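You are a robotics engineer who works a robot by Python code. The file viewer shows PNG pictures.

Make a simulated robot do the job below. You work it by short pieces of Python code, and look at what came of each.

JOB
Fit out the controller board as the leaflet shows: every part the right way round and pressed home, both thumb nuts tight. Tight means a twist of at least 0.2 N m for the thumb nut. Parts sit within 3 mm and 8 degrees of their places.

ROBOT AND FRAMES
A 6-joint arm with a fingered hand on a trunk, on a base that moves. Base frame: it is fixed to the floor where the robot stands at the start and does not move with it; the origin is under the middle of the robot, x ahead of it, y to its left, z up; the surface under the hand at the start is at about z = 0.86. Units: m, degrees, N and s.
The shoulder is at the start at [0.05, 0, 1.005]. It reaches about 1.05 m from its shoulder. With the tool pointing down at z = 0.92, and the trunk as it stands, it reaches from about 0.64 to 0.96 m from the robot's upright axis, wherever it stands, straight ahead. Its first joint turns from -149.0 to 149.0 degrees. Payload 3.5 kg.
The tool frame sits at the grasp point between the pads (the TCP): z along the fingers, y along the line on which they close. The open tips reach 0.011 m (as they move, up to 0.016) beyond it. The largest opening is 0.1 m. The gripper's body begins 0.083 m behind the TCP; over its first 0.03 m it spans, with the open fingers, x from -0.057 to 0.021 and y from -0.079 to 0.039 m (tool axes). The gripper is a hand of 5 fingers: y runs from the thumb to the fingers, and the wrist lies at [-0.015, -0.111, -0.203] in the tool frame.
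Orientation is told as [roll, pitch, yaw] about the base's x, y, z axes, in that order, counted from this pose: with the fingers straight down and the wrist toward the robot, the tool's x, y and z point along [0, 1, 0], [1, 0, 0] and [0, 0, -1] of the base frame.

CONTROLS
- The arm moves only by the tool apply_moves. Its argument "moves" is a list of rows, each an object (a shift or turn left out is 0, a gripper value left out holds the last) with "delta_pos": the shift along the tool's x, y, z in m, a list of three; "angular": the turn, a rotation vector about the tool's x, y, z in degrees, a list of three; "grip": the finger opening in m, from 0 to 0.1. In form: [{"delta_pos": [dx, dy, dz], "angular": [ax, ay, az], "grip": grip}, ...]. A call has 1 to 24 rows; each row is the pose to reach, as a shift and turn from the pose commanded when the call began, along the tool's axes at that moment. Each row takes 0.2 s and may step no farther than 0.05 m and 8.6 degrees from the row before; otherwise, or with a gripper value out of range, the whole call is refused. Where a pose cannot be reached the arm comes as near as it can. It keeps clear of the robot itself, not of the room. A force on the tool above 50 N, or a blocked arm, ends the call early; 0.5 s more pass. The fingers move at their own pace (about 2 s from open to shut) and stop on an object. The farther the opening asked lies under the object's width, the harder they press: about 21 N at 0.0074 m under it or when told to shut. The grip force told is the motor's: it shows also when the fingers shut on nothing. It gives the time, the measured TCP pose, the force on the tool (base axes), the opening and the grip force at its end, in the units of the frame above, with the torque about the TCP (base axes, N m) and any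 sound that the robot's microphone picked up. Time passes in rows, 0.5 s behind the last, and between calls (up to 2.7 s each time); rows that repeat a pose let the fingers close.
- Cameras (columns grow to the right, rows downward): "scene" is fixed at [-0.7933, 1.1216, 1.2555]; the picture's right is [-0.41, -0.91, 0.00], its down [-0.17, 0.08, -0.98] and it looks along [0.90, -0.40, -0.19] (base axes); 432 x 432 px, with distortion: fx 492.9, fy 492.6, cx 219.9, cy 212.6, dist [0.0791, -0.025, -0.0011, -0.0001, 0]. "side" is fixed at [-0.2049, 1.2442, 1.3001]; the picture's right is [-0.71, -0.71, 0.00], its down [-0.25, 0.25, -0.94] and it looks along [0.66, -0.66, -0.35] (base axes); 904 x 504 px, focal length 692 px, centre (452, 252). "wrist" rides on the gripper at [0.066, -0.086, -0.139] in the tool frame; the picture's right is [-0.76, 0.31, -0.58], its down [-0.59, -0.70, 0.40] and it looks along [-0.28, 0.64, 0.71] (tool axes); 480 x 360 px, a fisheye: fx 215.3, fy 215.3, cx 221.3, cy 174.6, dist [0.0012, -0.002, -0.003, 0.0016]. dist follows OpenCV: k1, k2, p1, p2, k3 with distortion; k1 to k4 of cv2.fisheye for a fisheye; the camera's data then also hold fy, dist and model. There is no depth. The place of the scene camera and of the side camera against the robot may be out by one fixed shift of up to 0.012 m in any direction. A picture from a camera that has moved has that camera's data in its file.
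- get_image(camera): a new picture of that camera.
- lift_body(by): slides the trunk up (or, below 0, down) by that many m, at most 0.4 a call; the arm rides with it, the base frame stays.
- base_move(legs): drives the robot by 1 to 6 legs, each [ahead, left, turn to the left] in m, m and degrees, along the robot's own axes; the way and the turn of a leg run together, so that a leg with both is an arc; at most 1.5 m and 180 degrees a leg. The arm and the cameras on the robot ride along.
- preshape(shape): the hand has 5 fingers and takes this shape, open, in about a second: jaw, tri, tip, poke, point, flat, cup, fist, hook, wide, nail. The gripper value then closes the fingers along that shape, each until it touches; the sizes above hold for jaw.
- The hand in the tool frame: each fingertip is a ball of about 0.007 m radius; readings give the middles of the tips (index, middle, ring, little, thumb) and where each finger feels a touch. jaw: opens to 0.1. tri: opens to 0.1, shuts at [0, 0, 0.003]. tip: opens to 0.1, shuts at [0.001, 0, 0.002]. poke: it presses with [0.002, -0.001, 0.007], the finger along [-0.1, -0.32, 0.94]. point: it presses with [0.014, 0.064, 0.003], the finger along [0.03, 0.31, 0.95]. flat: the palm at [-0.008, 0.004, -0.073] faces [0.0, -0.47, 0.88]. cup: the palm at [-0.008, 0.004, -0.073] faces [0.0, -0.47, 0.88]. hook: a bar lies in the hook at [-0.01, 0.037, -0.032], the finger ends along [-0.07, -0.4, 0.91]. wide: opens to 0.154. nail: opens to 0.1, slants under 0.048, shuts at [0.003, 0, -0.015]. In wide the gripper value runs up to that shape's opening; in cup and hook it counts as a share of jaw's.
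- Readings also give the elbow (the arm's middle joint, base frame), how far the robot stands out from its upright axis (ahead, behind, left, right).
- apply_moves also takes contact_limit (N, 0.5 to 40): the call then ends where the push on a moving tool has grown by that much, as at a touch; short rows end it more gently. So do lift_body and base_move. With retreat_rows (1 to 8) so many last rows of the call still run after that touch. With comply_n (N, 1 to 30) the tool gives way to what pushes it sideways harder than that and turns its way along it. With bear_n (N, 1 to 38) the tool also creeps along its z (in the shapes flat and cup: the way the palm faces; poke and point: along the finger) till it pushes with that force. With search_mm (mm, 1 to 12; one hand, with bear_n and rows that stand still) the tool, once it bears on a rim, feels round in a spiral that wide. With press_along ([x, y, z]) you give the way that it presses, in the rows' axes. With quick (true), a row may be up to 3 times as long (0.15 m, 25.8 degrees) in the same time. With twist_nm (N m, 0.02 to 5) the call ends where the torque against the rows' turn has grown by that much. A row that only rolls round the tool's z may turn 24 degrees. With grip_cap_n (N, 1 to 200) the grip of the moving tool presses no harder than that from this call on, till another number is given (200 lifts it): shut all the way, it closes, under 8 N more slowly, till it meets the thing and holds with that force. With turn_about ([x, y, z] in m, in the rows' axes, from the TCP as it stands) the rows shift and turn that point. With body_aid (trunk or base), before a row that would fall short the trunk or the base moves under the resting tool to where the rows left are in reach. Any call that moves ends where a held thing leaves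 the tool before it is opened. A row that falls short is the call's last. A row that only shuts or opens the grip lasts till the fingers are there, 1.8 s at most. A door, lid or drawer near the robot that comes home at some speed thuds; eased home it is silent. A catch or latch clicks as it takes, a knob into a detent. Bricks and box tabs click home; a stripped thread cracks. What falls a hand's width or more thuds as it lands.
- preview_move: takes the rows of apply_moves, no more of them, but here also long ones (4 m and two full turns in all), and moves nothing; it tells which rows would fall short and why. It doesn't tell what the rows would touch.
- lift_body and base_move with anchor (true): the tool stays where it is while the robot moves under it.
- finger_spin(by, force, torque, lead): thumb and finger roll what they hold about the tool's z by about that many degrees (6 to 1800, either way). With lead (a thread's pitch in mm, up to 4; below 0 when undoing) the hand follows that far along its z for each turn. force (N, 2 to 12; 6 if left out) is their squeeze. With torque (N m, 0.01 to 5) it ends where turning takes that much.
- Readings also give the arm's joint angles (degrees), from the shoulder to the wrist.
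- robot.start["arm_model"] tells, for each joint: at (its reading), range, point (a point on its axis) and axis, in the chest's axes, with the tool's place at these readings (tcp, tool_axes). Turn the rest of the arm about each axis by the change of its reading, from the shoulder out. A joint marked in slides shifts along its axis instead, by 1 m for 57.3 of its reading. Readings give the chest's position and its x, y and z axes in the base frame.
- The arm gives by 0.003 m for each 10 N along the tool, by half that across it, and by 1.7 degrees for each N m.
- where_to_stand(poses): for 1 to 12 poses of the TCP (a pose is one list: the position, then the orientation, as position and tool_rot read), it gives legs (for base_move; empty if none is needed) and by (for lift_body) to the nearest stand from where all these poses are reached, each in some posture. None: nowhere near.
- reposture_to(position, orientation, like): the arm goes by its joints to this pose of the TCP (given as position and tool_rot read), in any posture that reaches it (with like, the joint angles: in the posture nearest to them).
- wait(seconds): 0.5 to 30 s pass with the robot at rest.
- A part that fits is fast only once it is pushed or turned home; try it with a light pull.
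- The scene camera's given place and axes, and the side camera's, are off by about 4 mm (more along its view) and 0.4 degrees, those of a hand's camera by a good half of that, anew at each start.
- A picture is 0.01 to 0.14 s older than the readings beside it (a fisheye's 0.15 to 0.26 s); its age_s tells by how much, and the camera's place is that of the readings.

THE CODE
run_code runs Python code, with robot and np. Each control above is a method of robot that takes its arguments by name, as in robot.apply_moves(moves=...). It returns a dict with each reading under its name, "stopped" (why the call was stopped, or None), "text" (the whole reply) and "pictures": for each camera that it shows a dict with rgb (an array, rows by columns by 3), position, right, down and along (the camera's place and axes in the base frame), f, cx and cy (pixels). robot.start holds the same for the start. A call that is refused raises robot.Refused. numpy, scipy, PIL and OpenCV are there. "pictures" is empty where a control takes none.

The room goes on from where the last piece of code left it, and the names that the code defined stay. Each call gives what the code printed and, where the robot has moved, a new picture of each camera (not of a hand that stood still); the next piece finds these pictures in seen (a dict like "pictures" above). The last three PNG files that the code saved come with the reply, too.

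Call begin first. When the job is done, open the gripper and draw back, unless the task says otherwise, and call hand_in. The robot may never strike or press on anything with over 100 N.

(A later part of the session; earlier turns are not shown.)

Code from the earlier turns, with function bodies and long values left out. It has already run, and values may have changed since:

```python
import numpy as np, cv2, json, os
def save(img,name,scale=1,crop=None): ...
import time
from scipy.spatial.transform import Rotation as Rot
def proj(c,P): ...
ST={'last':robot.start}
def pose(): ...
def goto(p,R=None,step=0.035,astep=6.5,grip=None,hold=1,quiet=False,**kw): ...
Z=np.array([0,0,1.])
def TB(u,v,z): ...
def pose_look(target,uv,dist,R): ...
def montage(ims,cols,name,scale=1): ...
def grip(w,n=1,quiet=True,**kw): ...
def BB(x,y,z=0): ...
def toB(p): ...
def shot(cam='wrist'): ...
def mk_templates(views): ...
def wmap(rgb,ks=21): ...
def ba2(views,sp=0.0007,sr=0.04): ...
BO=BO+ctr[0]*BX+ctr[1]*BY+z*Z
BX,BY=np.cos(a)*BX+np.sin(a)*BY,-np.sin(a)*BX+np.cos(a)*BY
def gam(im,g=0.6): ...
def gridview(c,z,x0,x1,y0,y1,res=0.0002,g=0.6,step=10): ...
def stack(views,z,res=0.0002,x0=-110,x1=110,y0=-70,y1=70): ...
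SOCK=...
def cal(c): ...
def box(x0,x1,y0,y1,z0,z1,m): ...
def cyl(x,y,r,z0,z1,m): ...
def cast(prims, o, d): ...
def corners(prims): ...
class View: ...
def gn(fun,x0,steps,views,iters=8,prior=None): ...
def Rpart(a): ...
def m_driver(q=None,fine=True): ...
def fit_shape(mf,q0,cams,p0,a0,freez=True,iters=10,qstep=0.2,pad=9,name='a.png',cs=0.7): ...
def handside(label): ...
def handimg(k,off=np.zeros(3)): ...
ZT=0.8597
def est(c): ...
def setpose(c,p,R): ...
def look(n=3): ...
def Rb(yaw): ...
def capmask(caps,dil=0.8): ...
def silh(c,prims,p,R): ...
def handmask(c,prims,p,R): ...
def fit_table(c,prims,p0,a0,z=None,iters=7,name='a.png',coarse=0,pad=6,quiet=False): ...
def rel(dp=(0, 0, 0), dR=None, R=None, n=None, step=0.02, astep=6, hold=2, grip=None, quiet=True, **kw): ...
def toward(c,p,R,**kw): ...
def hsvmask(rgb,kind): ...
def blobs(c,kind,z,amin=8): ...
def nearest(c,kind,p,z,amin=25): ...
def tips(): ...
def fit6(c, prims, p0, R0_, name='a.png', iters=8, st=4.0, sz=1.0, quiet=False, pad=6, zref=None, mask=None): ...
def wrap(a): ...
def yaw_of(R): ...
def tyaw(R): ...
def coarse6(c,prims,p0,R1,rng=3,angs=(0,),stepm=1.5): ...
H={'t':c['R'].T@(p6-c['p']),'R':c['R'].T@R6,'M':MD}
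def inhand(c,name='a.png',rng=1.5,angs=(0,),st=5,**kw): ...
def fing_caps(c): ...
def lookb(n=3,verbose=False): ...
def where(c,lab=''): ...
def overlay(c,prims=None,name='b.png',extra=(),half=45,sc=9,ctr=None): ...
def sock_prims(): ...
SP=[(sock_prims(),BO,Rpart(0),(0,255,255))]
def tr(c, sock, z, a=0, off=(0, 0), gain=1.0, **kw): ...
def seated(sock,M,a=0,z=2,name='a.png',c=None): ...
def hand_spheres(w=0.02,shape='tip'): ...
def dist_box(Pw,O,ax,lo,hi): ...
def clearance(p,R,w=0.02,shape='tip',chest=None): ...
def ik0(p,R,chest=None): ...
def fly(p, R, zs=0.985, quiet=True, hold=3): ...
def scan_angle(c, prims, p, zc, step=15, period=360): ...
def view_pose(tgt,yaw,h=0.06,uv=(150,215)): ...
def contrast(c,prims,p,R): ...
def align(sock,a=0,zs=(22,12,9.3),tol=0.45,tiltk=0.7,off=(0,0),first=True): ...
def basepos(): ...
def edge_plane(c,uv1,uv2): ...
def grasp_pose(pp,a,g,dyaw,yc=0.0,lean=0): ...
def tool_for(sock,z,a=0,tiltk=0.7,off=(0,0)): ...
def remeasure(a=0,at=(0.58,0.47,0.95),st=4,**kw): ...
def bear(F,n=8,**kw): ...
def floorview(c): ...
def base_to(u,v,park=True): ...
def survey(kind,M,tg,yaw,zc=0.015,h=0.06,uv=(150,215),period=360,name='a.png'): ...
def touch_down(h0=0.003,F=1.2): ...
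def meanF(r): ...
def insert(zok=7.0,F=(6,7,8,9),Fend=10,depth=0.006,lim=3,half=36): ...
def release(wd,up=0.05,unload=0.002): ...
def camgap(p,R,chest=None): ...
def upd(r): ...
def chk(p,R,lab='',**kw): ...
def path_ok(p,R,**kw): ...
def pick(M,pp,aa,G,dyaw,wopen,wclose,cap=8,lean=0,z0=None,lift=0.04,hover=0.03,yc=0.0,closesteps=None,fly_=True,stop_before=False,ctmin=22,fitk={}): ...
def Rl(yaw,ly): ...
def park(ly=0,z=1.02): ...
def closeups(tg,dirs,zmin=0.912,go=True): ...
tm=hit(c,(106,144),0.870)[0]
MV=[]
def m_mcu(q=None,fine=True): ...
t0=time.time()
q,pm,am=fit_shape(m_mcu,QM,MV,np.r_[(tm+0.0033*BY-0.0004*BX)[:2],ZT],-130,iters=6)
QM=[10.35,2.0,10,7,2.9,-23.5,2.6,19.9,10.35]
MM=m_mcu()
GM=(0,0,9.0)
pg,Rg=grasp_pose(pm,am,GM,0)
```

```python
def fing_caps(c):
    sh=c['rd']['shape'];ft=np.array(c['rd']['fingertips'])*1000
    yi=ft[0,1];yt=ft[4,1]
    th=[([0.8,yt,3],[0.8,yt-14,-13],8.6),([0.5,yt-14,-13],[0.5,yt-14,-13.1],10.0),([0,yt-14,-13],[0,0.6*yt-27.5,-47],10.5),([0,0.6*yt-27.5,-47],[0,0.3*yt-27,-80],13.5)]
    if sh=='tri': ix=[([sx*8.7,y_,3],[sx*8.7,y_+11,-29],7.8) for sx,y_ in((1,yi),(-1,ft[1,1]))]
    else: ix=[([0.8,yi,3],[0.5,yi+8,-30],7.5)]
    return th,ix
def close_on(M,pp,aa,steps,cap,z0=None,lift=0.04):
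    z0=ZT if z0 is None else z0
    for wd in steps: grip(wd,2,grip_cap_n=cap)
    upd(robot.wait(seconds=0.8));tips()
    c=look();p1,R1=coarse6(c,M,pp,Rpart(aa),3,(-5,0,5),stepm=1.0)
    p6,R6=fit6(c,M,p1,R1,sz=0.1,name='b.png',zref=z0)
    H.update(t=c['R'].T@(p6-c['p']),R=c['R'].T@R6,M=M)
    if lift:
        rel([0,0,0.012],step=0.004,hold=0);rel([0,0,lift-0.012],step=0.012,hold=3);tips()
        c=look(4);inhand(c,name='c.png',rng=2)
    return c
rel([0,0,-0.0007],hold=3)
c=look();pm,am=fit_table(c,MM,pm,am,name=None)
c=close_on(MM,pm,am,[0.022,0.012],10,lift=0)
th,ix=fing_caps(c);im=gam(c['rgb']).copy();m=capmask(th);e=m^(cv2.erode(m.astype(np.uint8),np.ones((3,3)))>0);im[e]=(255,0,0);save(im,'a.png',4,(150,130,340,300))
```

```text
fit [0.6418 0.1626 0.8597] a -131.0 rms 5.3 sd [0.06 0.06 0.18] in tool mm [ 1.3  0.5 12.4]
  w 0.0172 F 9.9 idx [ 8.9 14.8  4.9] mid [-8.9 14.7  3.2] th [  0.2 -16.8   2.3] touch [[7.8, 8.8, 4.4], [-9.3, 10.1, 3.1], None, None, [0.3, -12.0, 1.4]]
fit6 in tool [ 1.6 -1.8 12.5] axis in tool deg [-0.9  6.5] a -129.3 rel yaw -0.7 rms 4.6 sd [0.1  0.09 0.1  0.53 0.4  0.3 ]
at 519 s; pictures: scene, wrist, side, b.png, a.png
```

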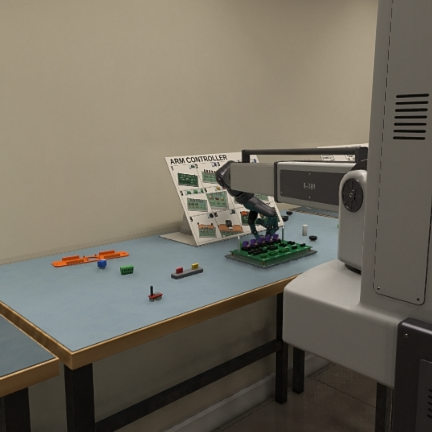

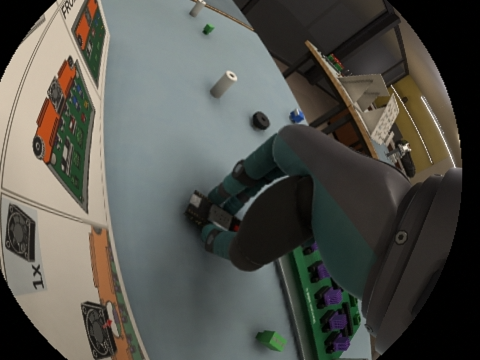

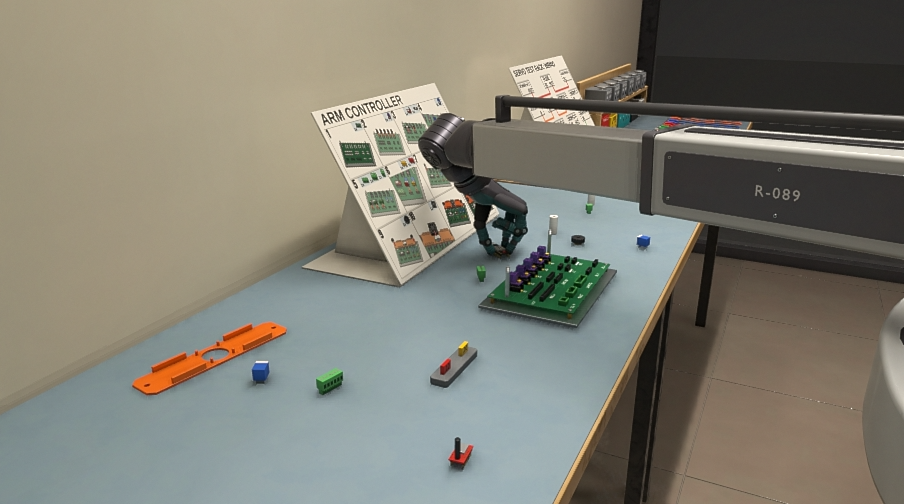

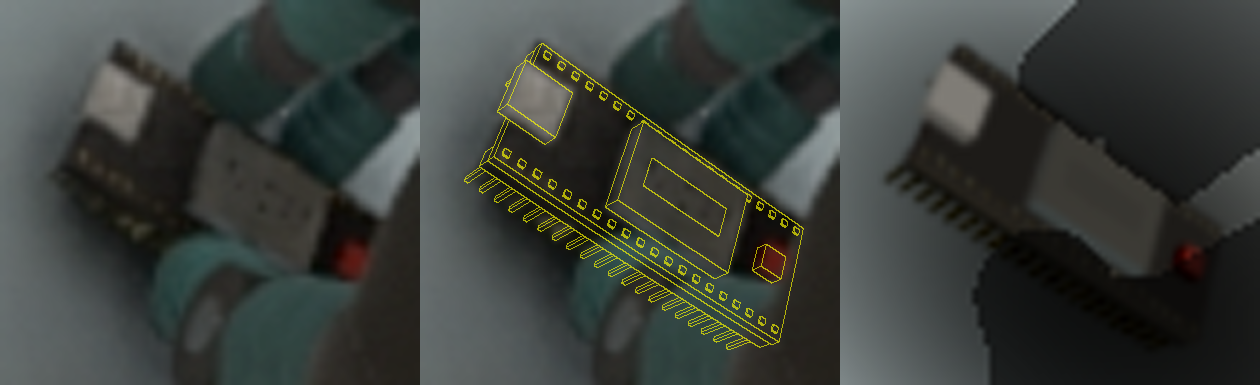

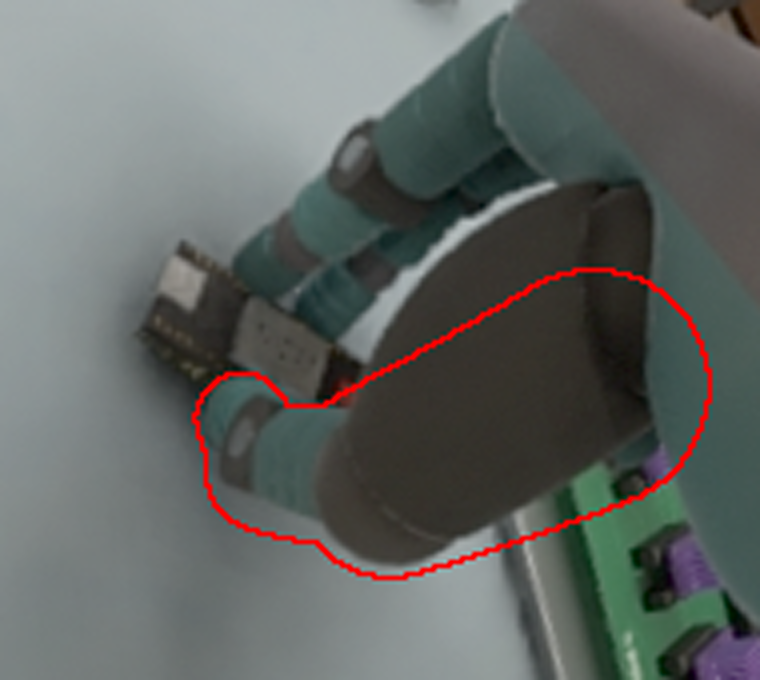

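```python
def fing_caps(c):
    sh=c['rd']['shape'];ft=np.array(c['rd']['fingertips'])*1000
    yi=ft[0,1];yt=ft[4,1]
    th=[([0.8,yt,2.5],[0.8,yt-14,-13],8.3),([0.5,yt-14,-13],[0.5,yt-14,-13.1],9.5),([0,yt-14,-13],[0,0.6*yt-27.5,-47],10.5),([0,0.6*yt-25,-50],[0,0.4*yt-19,-66],14.5),([0,0.4*yt-19,-66],[0,-18,-85],14.5)]
    if sh=='tri': ix=[([sx*8.7,y_,3],[sx*8.7,y_+11,-29],7.8) for sx,y_ in((1,yi),(-1,ft[1,1]))]
    else: ix=[([0.8,yi,3],[0.5,yi+8,-30],7.5)]
    return th,ix
rel([0,0,0.012],step=0.004,hold=0);rel([0,0,0.04],step=0.012,hold=3);tips()
c=look(5);inhand(c,name='a.png',st=15)
fly(TB(0.60,0.30,0.99),Rb(-70),zs=0.99)
park();base_to(-0.13,0.02,park=False)
pt,Rt=tool_for((0,0),0,0,tiltk=1);fly(TB(0.56,-0.06,0.99),Rt);tips()
c=look(6);inhand(c,name='b.png',st=10)
```

```text
w 0.0166 F 9.8 idx [ 8.9 14.8  4.9] mid [-8.9 14.7  3.2] th [  0.2 -16.8   2.3] touch [[8.2, 9.4, 3.6], [-8.8, 10.3, 3.1], None, None, [1.4, -12.1, 1.9]]
fit6 in tool [ 1.6 -1.4 12.4] axis in tool deg [-0.3  5.5] a -128.5 rel yaw -1.5 rms 3.3 sd [0.06 0.04 0.06 0.26 0.2  0.13]
base (array([-0.1326,  0.0226]), 18.7) tcp [0.548  0.0201 1.0182]
  w 0.0173 F 10.0 idx [ 8.6 14.1  4.2] mid [-8.3 14.8  3. ] th [  0.5 -17.3   3.5] touch [[8.9, 8.5, 3.3], [-8.9, 8.8, 2.7], None, None, [0.1, -12.8, 3.6]]
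fit6 in tool [ 2.  -0.5 12.7] axis in tool deg [-1.7 -0.5] a 0.1 rel yaw -1.4 rms 4.1 sd [0.07 0.04 0.07 0.17 0.22 0.13]
at 533 s; pictures: scene, wrist, side, a.png, b.png
```

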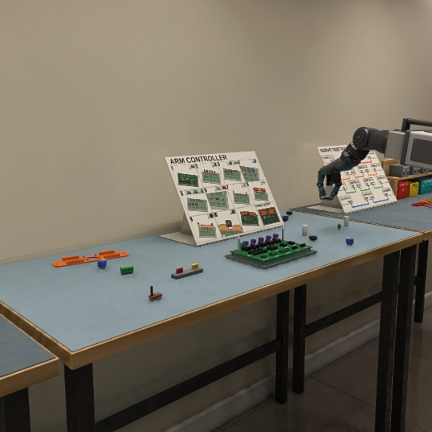

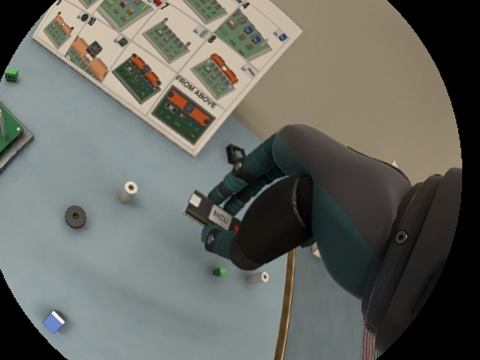

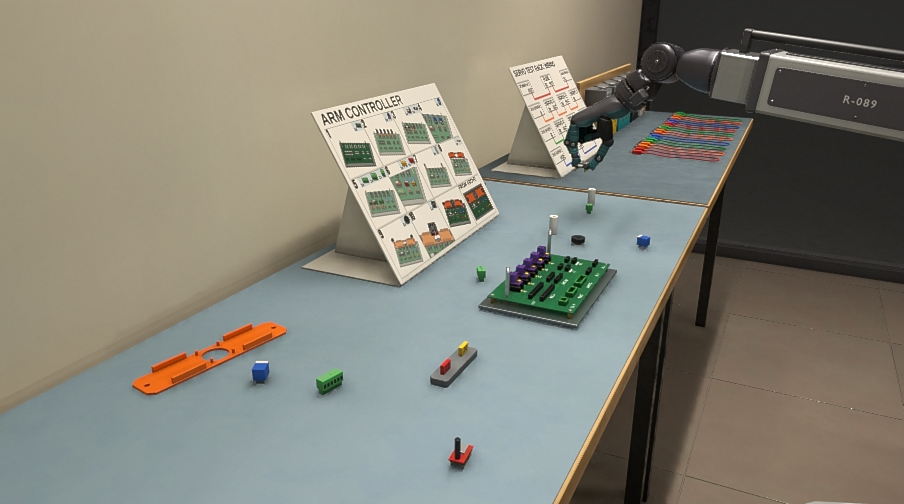

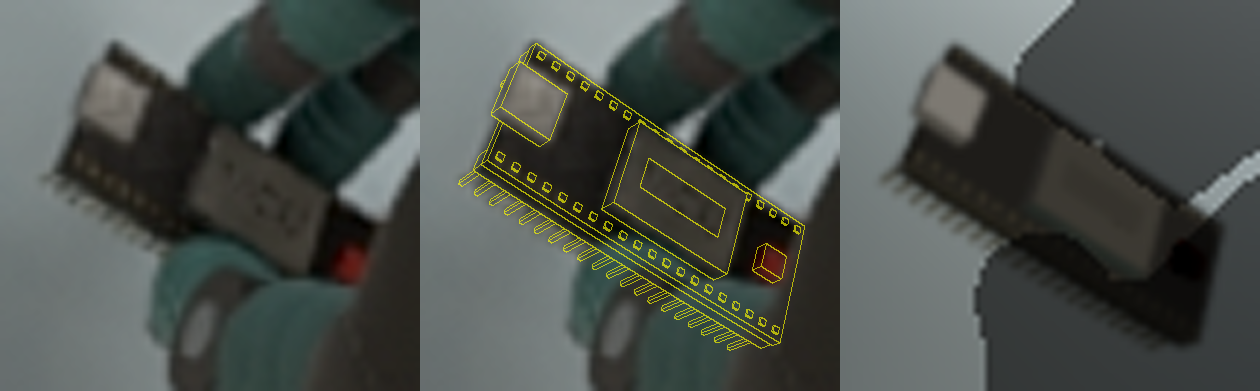

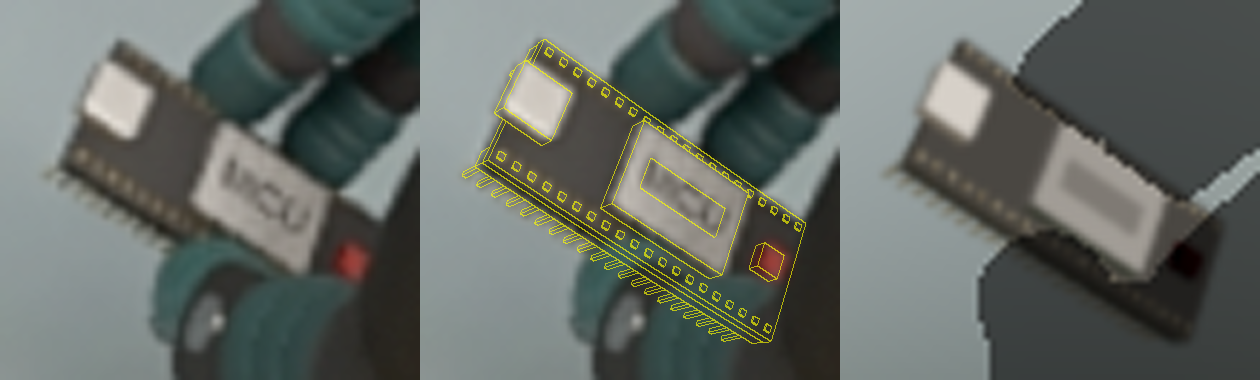

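```python
remeasure(at=(0.50,0.44,0.95),st=5)
chk(*tool_for('MCU',0),w=0.03,shape='tri')
c=align('MCU',tiltk=0.9,zs=(25,13,9.6));tips();overlay(c,extra=SP,half=45,sc=7)
```

```text
w 0.0172 F 10.0 idx [ 8.6 14.1  4.2] mid [-8.6 13.4  3.1] th [  1.  -16.5   3. ] touch [[9.1, 10.2, 4.0], [-8.2, 10.2, 2.8], None, None, [1.7, -11.4, 3.3]]
fit6 in tool [ 2.3 -0.4 12.8] axis in tool deg [-2.2 -0.8] a -0.3 rel yaw -0.8 rms 4.3 sd [0.08 0.05 0.08 0.22 0.28 0.17]
 tcp [0.501 0.338 0.893] yaw -1 q [-33.  87.   0.   5. -24. -58.  40.] margin 48 {'leaf': 0.189, 'wall': 0.41, 'stud': 0.0148} camgap 0.11
 part at [-63.26  -5.16  24.26] a 0.1 tilt [0.3 0.1]
 part at [-61.77  -3.26  13.05] a 0.0 tilt [0.3 0. ]
 part at [-61.37  -3.89   9.95] a -0.0 tilt [0.3 0. ]
 part at [-61.62  -3.82   8.88] a 0.1 tilt [0.3 0.1]
  w 0.0173 F 10.1 idx [ 8.6 14.1  4.2] mid [-9.4 15.1  4.5] th [ -0.5 -17.2   3. ] touch [[9.8, 9.9, 4.2], [-8.9, 10.1, 2.5], None, None, [-0.2, -11.7, 3.2]]
at 546 s; pictures: scene, wrist, side, a.png, b.png
```

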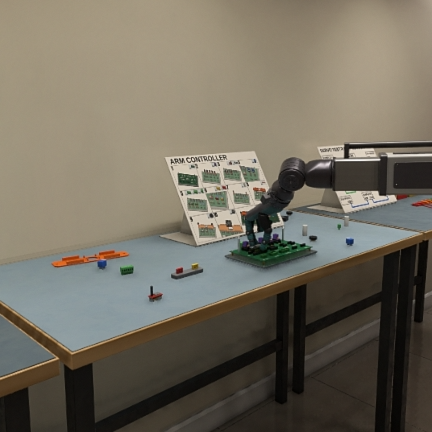

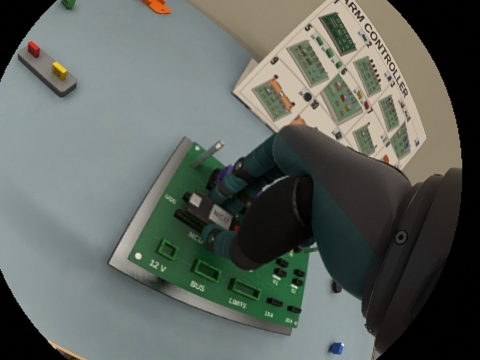

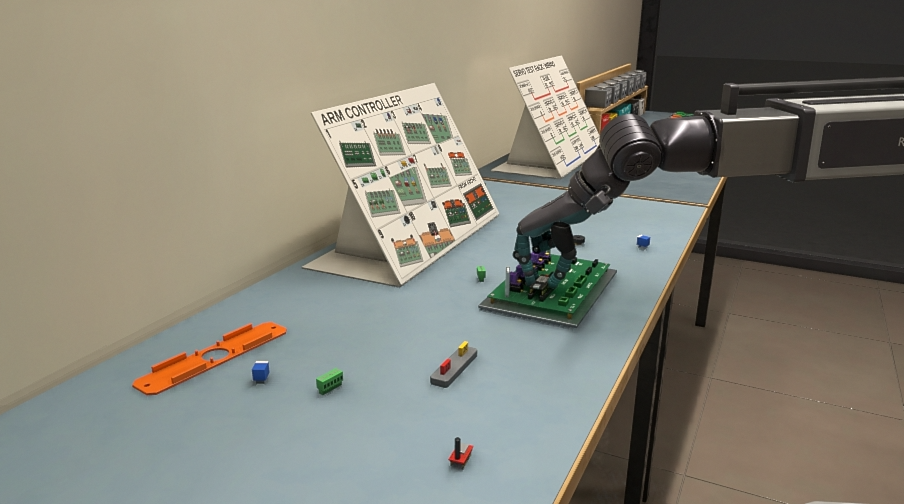

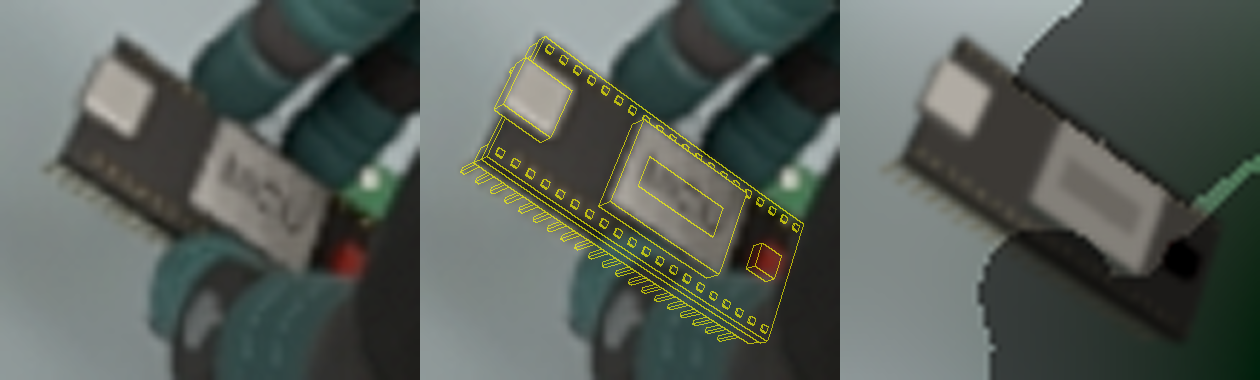

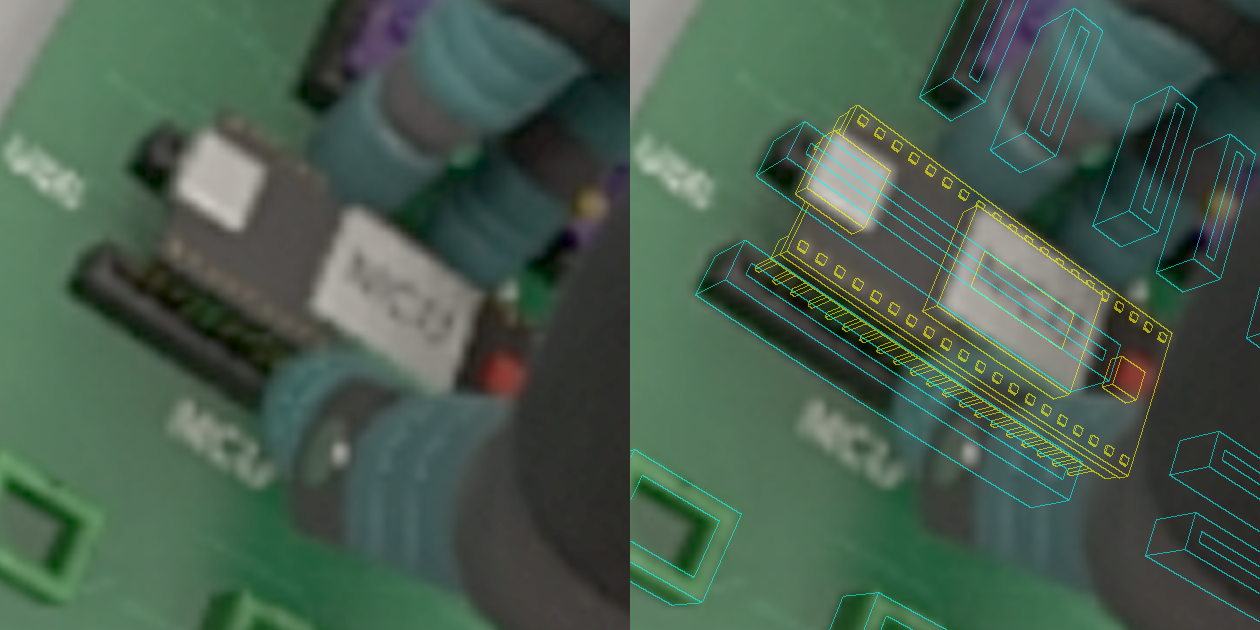

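```python
H['t'][0]-=0.0005
tr(c,'MCU',9.0,hold=3);c=lookb();where(c)
ok=insert(F=(6,8,10),Fend=12,half=40);tips()
```

```text
part at [-62.74  -3.86   8.84] a 0.0 tilt [0.3 0.1]
time_s=548.3 position=[0.3663, 0.4811, 0.8999] tool_rot=[-1.9, 0.8, 18.0] wrist_force=[1.2, 0.1, 0.9] ft_torque=[0.0, -0.02, 0.01] width=0.0153 grasp_force=9.7 joint angles=[-32.9, 88.0, 0.0, 4.9, -23.5, -59.4, 39.5] STOPPED:stopped in row 6: the force on the tool changed by as much as was asked; the commanded pose now lies on the row's line, as far along as the tool got | touch: [[0.0091, 0.0085, 0.0034], [-0.0089, 0.0102, 0.0041], -, -, [0.0016, -0.0111, 0.0034]] | joints allow a turn about the tool's z of: [100.0, -160.0] | stopped in row 6: the force on the tool changed by as much as was asked; the commanded pose now lies on the row's line, as far along as the tool got
after touch part at [-62.69  -3.9    6.52] a 0.1 tilt [ 0.3 -0. ]
time_s=550.5 position=[0.3664, 0.4822, 0.8978] tool_rot=[-1.8, 0.7, 17.9] wrist_force=[1.7, 0.4, 5.8] ft_torque=[0.0, 0.0, 0.0] width=0.0153 grasp_force=9.6 joint angles=[-32.8, 87.6, 0.0, 4.9, -23.6, -59.0, 39.6] | mean force: [1.34, 0.03, 4.21] | touch: [[0.0088, 0.0085, 0.0016], [-0.0092, 0.01, 0.003], -, -, [0.001, -0.0114, 0.0022]] | joints allow a turn about the tool's z of: [100.0, -160.0]
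bear 6 part at [-62.39  -3.94   4.02] a 0.0 tilt [ 0.4 -0.1]
  side force [ 1.2 -1.   0. ]
time_s=554.1 position=[0.3667, 0.4811, 0.8951] tool_rot=[-1.8, 0.7, 17.9] wrist_force=[1.7, -0.5, 8.0] ft_torque=[0.06, -0.01, -0.01] width=0.0168 grasp_force=10.1 joint angles=[-32.8, 87.4, 0.0, 5.0, -23.7, -58.8, 39.8] | mean force: [1.25, 0.16, 6.79] | touch: [[0.0079, 0.0087, 0.002], [-0.0084, 0.0084, 0.0033], -, -, [-0.0002, -0.0115, 0.0008]] | joints allow a turn about the tool's z of: [100.0, -160.0]
bear 8 part at [-62.81  -3.56   1.79] a -0.0 tilt [ 0.4 -0.1]
  side force [ 0.7 -0.8  0. ]
time_s=557.1 position=[0.3663, 0.4825, 0.8936] tool_rot=[-2.0, 0.6, 18.0] wrist_force=[2.8, 0.5, 10.0] ft_torque=[0.05, -0.11, 0.02] width=0.0167 grasp_force=10.1 joint angles=[-32.9, 87.3, 0.0, 5.0, -24.0, -58.8, 39.9] | mean force: [1.38, -0.26, 9.02] | touch: [[0.0079, 0.0109, 0.0028], [-0.0094, 0.0093, 0.0035], -, -, [0.0015, -0.0108, 0.0012]] | joints allow a turn about the tool's z of: [100.0, -160.0]
bear 10 part at [-62.71  -3.64   0.44] a 0.0 tilt [ 0.1 -0.2]
  side force [2.4 0.  0. ]
  w 0.0164 F 10.1 idx [ 7.6 12.1  3. ] mid [-9.4 12.4  2.3] th [ -0.1 -17.    1.8] touch [[8.4, 9.1, 3.1], [-8.6, 9.1, 4.1], None, None, [-0.7, -11.2, 1.5]]
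at 559 s; pictures: scene, wrist, side, b.png
```

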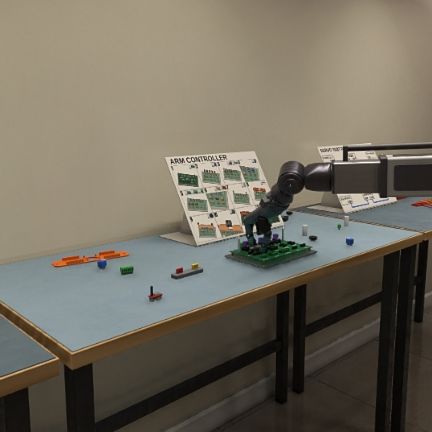

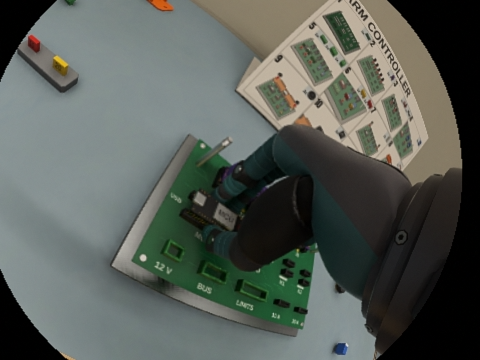

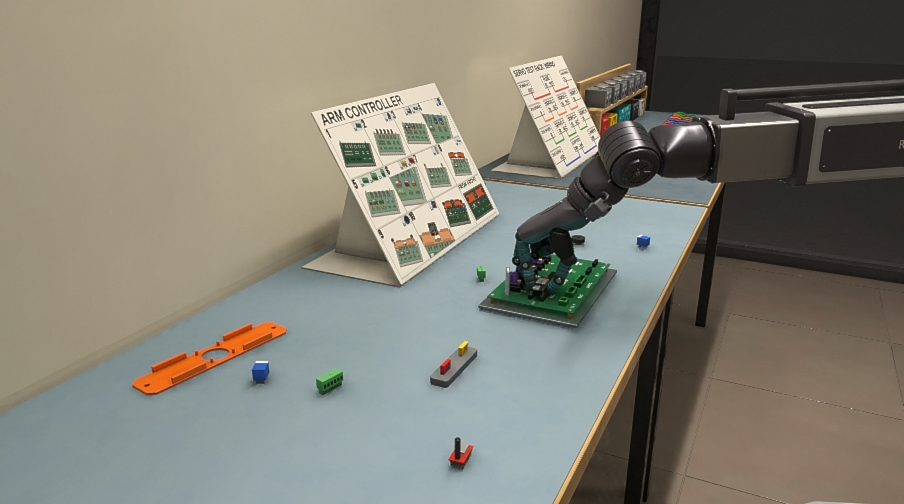

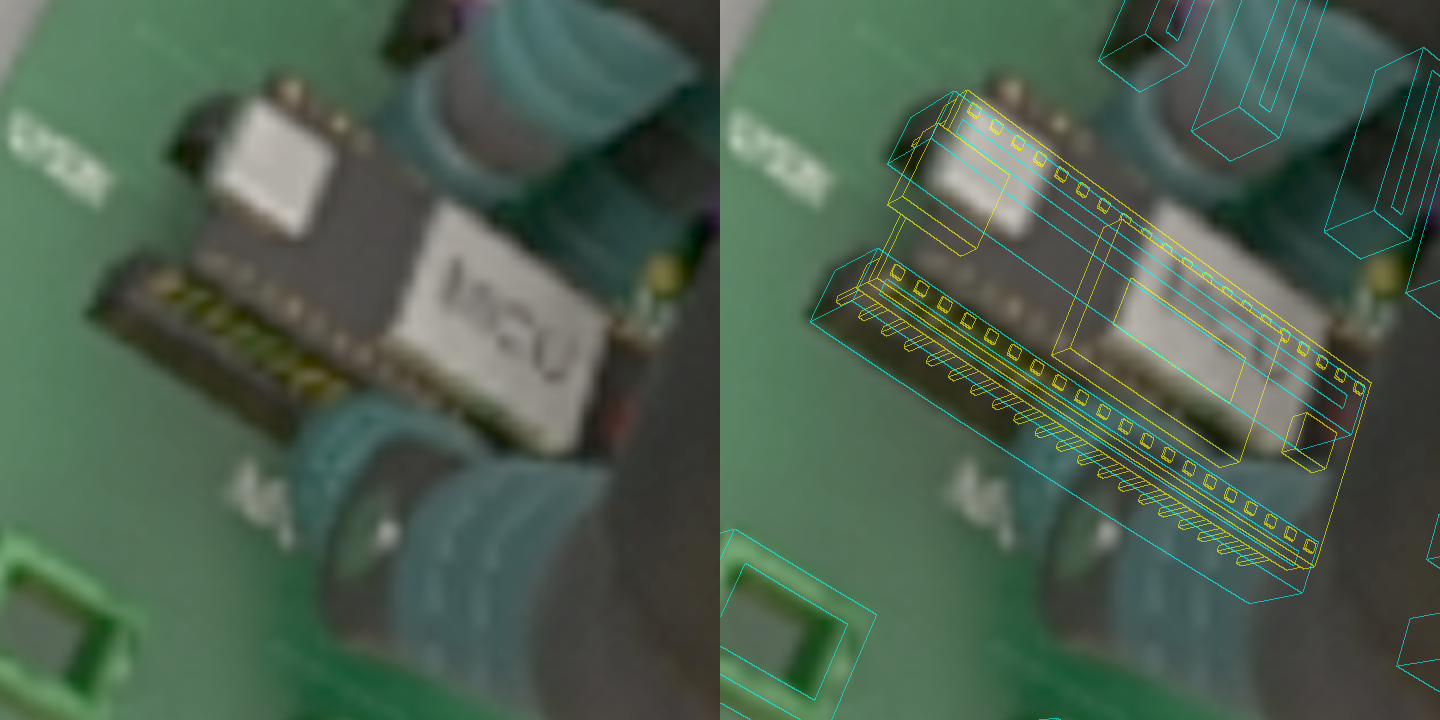

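```python
rel([0,0,0.002],hold=2,quiet=False)
grip(0.030,2);upd(robot.wait(seconds=1.0));tips()
rel([0,0,0.015],step=0.003,hold=1,contact_limit=3);rel([0,0,0.03],step=0.012,hold=3)
def with_sock(sock,M):
    x,y=SOCK[sock]
    return [(k,A-np.array([x,y,0]),B-np.array([x,y,0]),m+10) for k,A,B,m in sock_prims() if abs((A[0]+B[0])/2-x)<10 and abs((A[1]+B[1])/2-y)<10]
c=lookb(5);seated('MCU',MM,z=6,c=c)
x,y=SOCK['MCU'];p6,R6=fit6(c,MM,BB(x,y,6),Rpart(0),sz=3,name='b.png',pad=1);print(toB(p6),np.degrees([R6[:,2]@BX,R6[:,2]@BY]))
```

```text
time_s=559.5 position=[0.3667, 0.483, 0.8938] tool_rot=[-2.1, 0.7, 18.0] wrist_force=[1.1, -0.9, 6.8] ft_torque=[0.03, -0.06, -0.03] width=0.0164 grasp_force=9.6 joint angles=[-32.9, 87.3, 0.0, 5.0, -24.0, -59.0, 39.9] | mean force: [0.82, -0.68, 6.67] | touch: [[0.0079, 0.0089, 0.0031], [-0.0085, 0.0092, 0.0031], -, -, [0.0001, -0.0118, 0.0006]] | joints allow a turn about the tool's z of: [100.0, -160.0]
  w 0.0304 F 0.1 idx [ 8.  22.3  3.7] mid [-8.9 21.3  4.6] th [  0.9 -23.    3.4] touch None
seated MCU z [7.42] rms 6.8
fit6 in tool [ 3.3 -1.1 50.7] axis in tool deg [-3.1  0.1] a 0.6 rel yaw -1.4 rms 8.1 sd [0.12 0.09 0.2  0.53 0.65 0.33]
[-62.4115  -3.684    6.4853] [0.9205 1.056 ]
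at 566 s; pictures: scene, wrist, side, a.png, b.png
```

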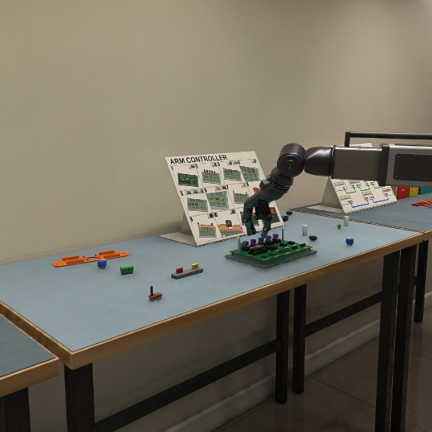

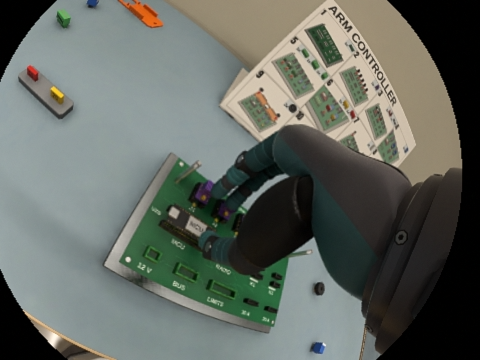

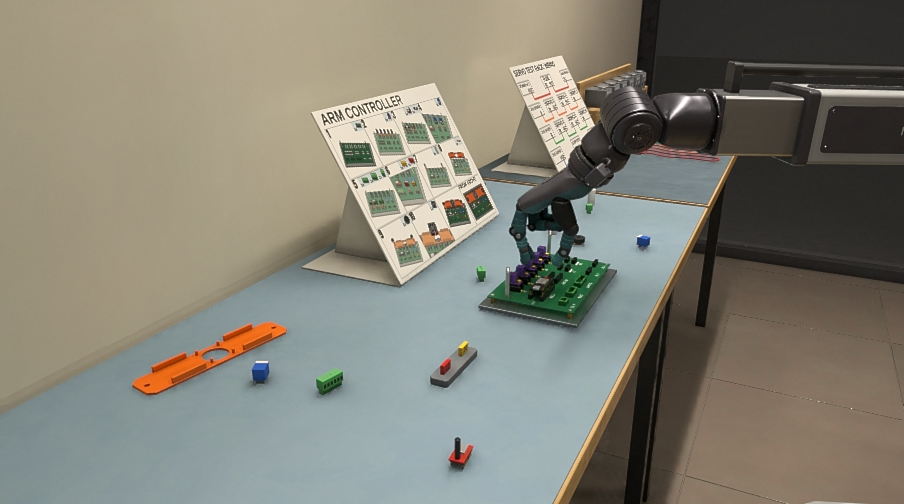

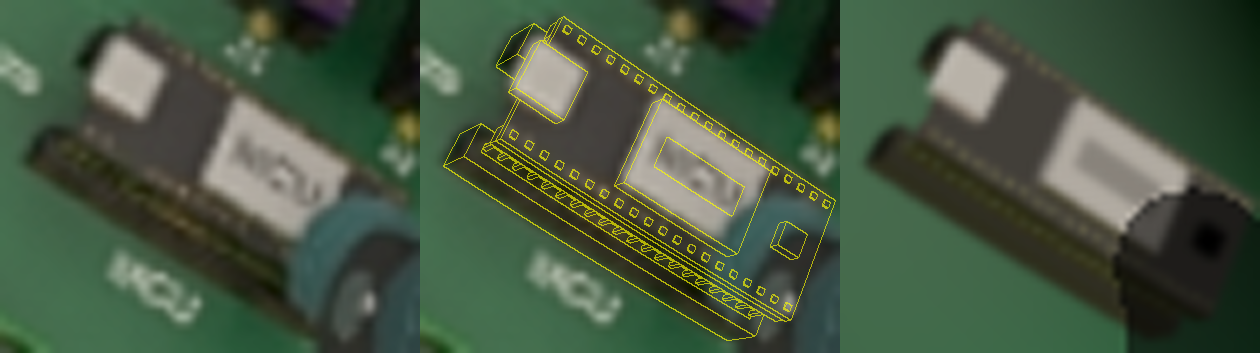

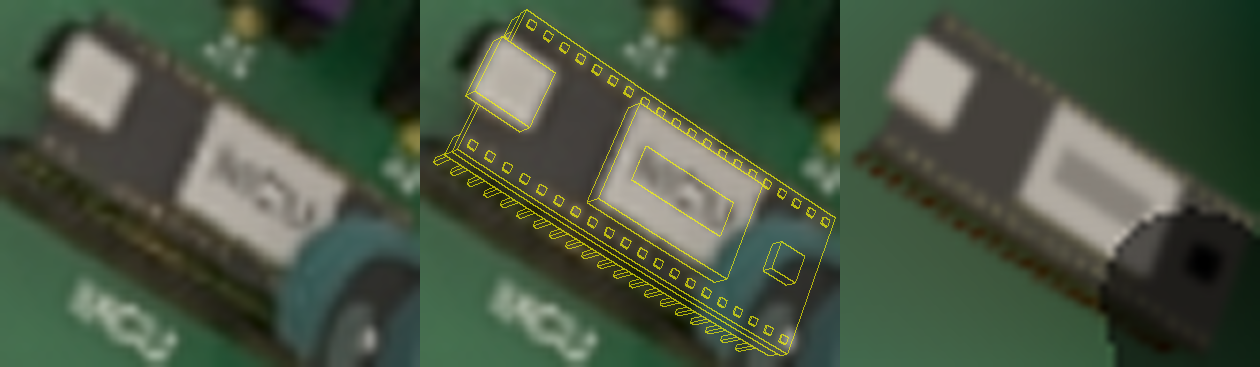

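```python
def fit_multi(cs,M,sock,z0,name='a.png',a=0):
    x,y=SOCK[sock];p0=BB(x,y,z0);R1=Rpart(a);spr=[(k,A+np.array([x,y,0]),B+np.array([x,y,0]),m) for k,A,B,m in with_sock(sock,M)]
    class V2(View):
        def design(s,prims,p,R):
            o=R.T@(np.array(s.c['position'])-p)*1000
            cl,tb=cast(prims,o,s.d@R.astype(np.float32))
            if not hasattr(s,'st'): Rb_=Rpart(0);s.st=cast(spr,Rb_.T@(np.array(s.c['position'])-BO)*1000,s.d@Rb_.astype(np.float32))
            cl=np.where(s.st[1]<tb,s.st[0],cl);cols=[];ids=np.unique(cl);cl=cl.reshape(s.h*s.ss,s.w*s.ss)
            for k in ids:
                a_=cv2.GaussianBlur(cv2.resize((cl==k).astype(np.float32),(s.w,s.h),interpolation=cv2.INTER_AREA),(5,5),s.blur).ravel()
                cols.append(a_[:,None]*s.bg if k<0 else a_[:,None])
            return np.concatenate(cols,1)
    vs=[V2(c,M,p0,R1,pad=3,ss=3,mask=handmask(c,M,p0,R1)) for c in cs]
    def unp(q): return p0+(q[0]*BX+q[1]*BY+q[2]*Z)/1000,Rot.from_rotvec(q[3]*BX+q[4]*BY+q[5]*Z,degrees=True).as_matrix()@R1
    q,rms,sd=gn(lambda q:np.concatenate([v.resid(M,*unp(q)) for v in vs]),np.zeros(6),[.3,.3,.3,1,1,1],vs,8)
    ims=[]
    for v in vs: ims+=v.show(M,*unp(q))
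    montage(ims,3,name);print(sock,'offset',q[:2].round(2),'z',round(z0+q[2],2),'rot',q[3:].round(1),'rms',round(rms,1),'sd',sd.round(2));return q
cs=[]
for yw,ly in((0,-20),(60,-20),(-60,0)):
    R=Rl(yw,ly);p=pose_look(BB(-62,-4,15),(130,200),0.17,R);p[2]=max(p[2],0.95);chk(p,R,shape='tri');fly(p,R,zs=0.97);cs.append(lookb(4))
fit_multi(cs,MM,'MCU',7)
```

```text
tcp [0.523 0.286 0.95 ] yaw 0 q [-33.  92.   0.   6. -36. -70.  31.] margin 45 {'leaf': 0.191, 'wall': 0.389, 'stud': 0.0691} camgap 0.11
 tcp [0.558 0.332 0.95 ] yaw 60 q [-24.  92.   0.   6.  10. -52. -47.] margin 46 {'leaf': 0.164, 'wall': 0.357, 'stud': 0.0221} camgap 0.109
 tcp [0.455 0.288 0.95 ] yaw -60 q [-37.  93.   0.   6. -37. -96.  94.] margin 19 {'leaf': 0.255, 'wall': 0.458, 'stud': 0.1071} camgap 0.11
MCU offset [-0.47  0.24] z 7.08 rot [-0.3  0.4  0.6] rms 7.0 sd [0.03 0.04 0.04 0.19 0.14 0.08]
at 581 s; pictures: scene, wrist, side, a.png
```

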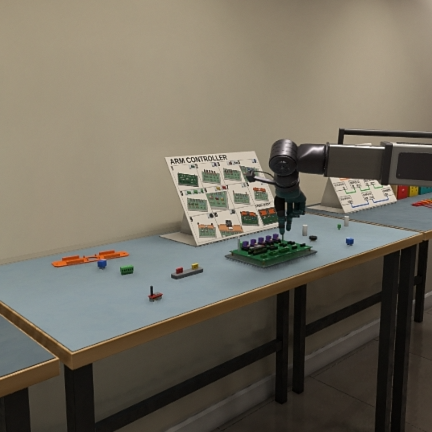

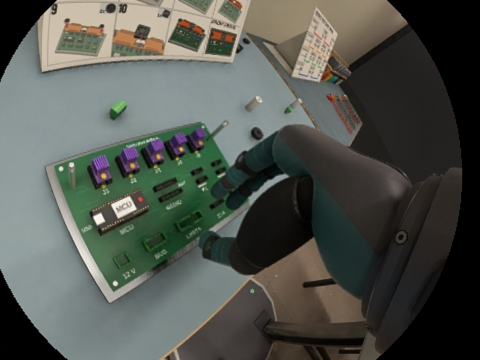

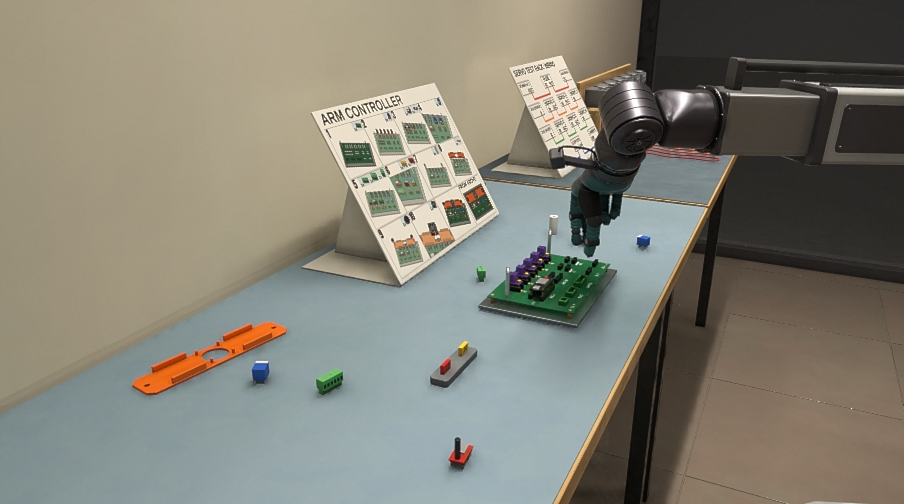

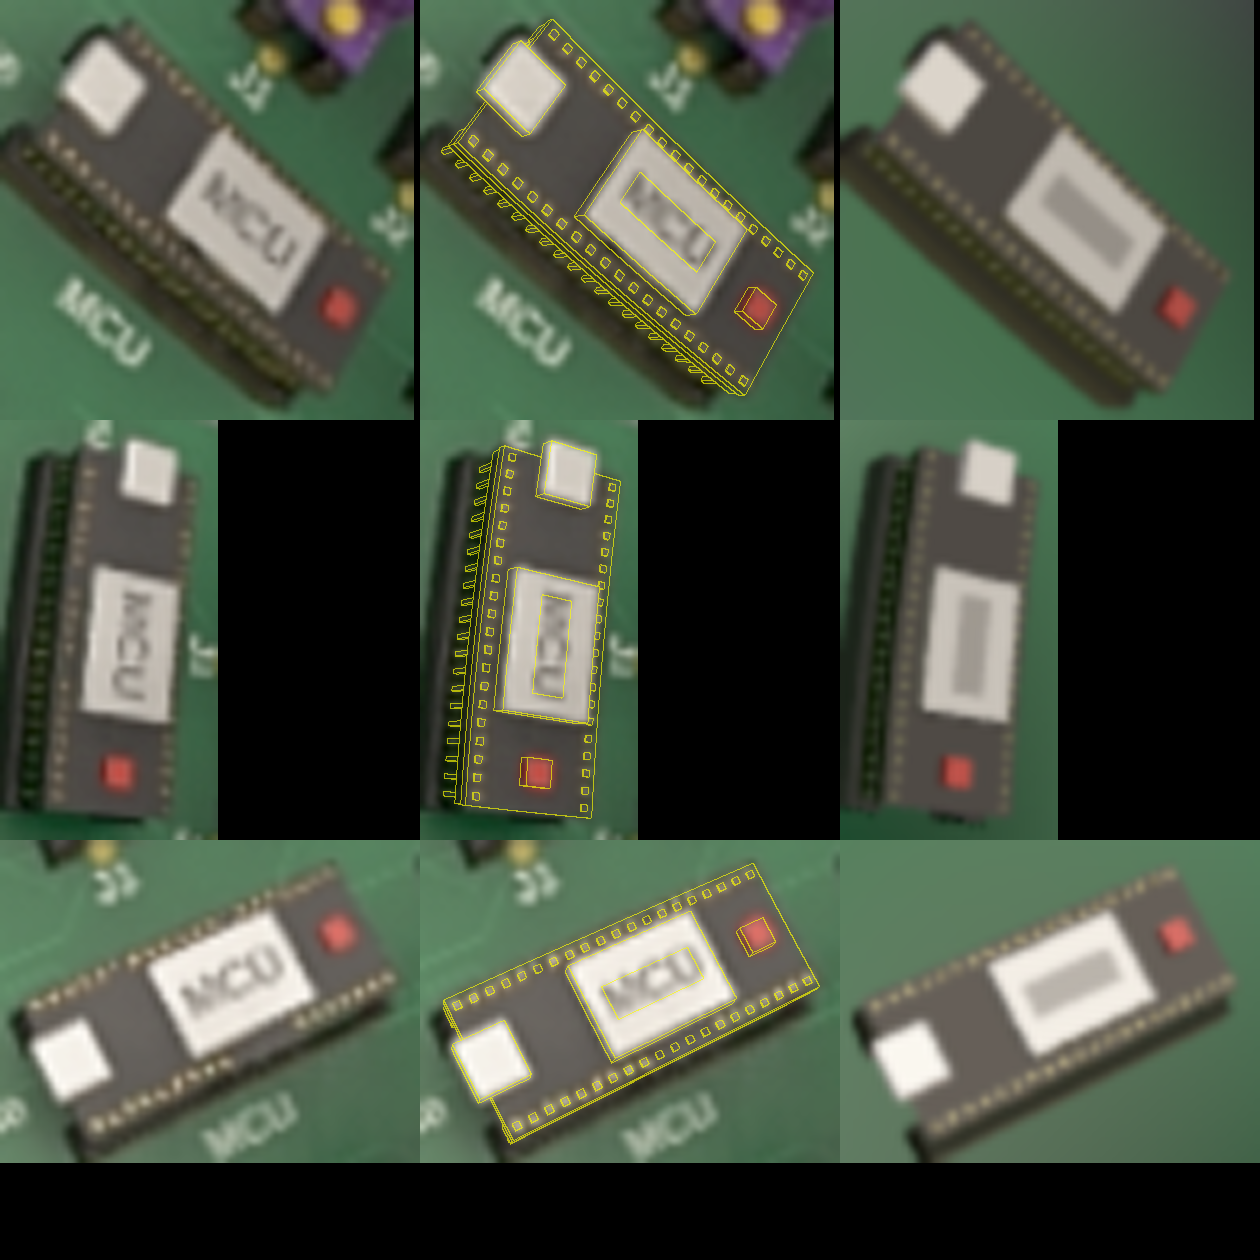

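```python
fly(TB(0.50,0.33,0.99),Rb(0))
r=upd(robot.preshape(shape='poke'));upd(robot.wait(seconds=1.0));print((np.array(ST['last']['fingertips'])*1000).round(1))
s=shot('side');u_=proj(s,pose()[0])[0].astype(int);save(gam(s['rgb'],0.7),'a.png',6,(u_[0]-60,u_[1]-100,u_[0]+70,u_[1]+30))
```

```text
[[  2.7   3.    0. ]
 [ -9.4 -11.  -31.6]
 [-23.9 -17.5 -40.5]
 [-34.5 -16.3 -48.3]
 [  6.7  -2.7 -38.8]]
at 588 s; pictures: scene, wrist, side, a.png
```

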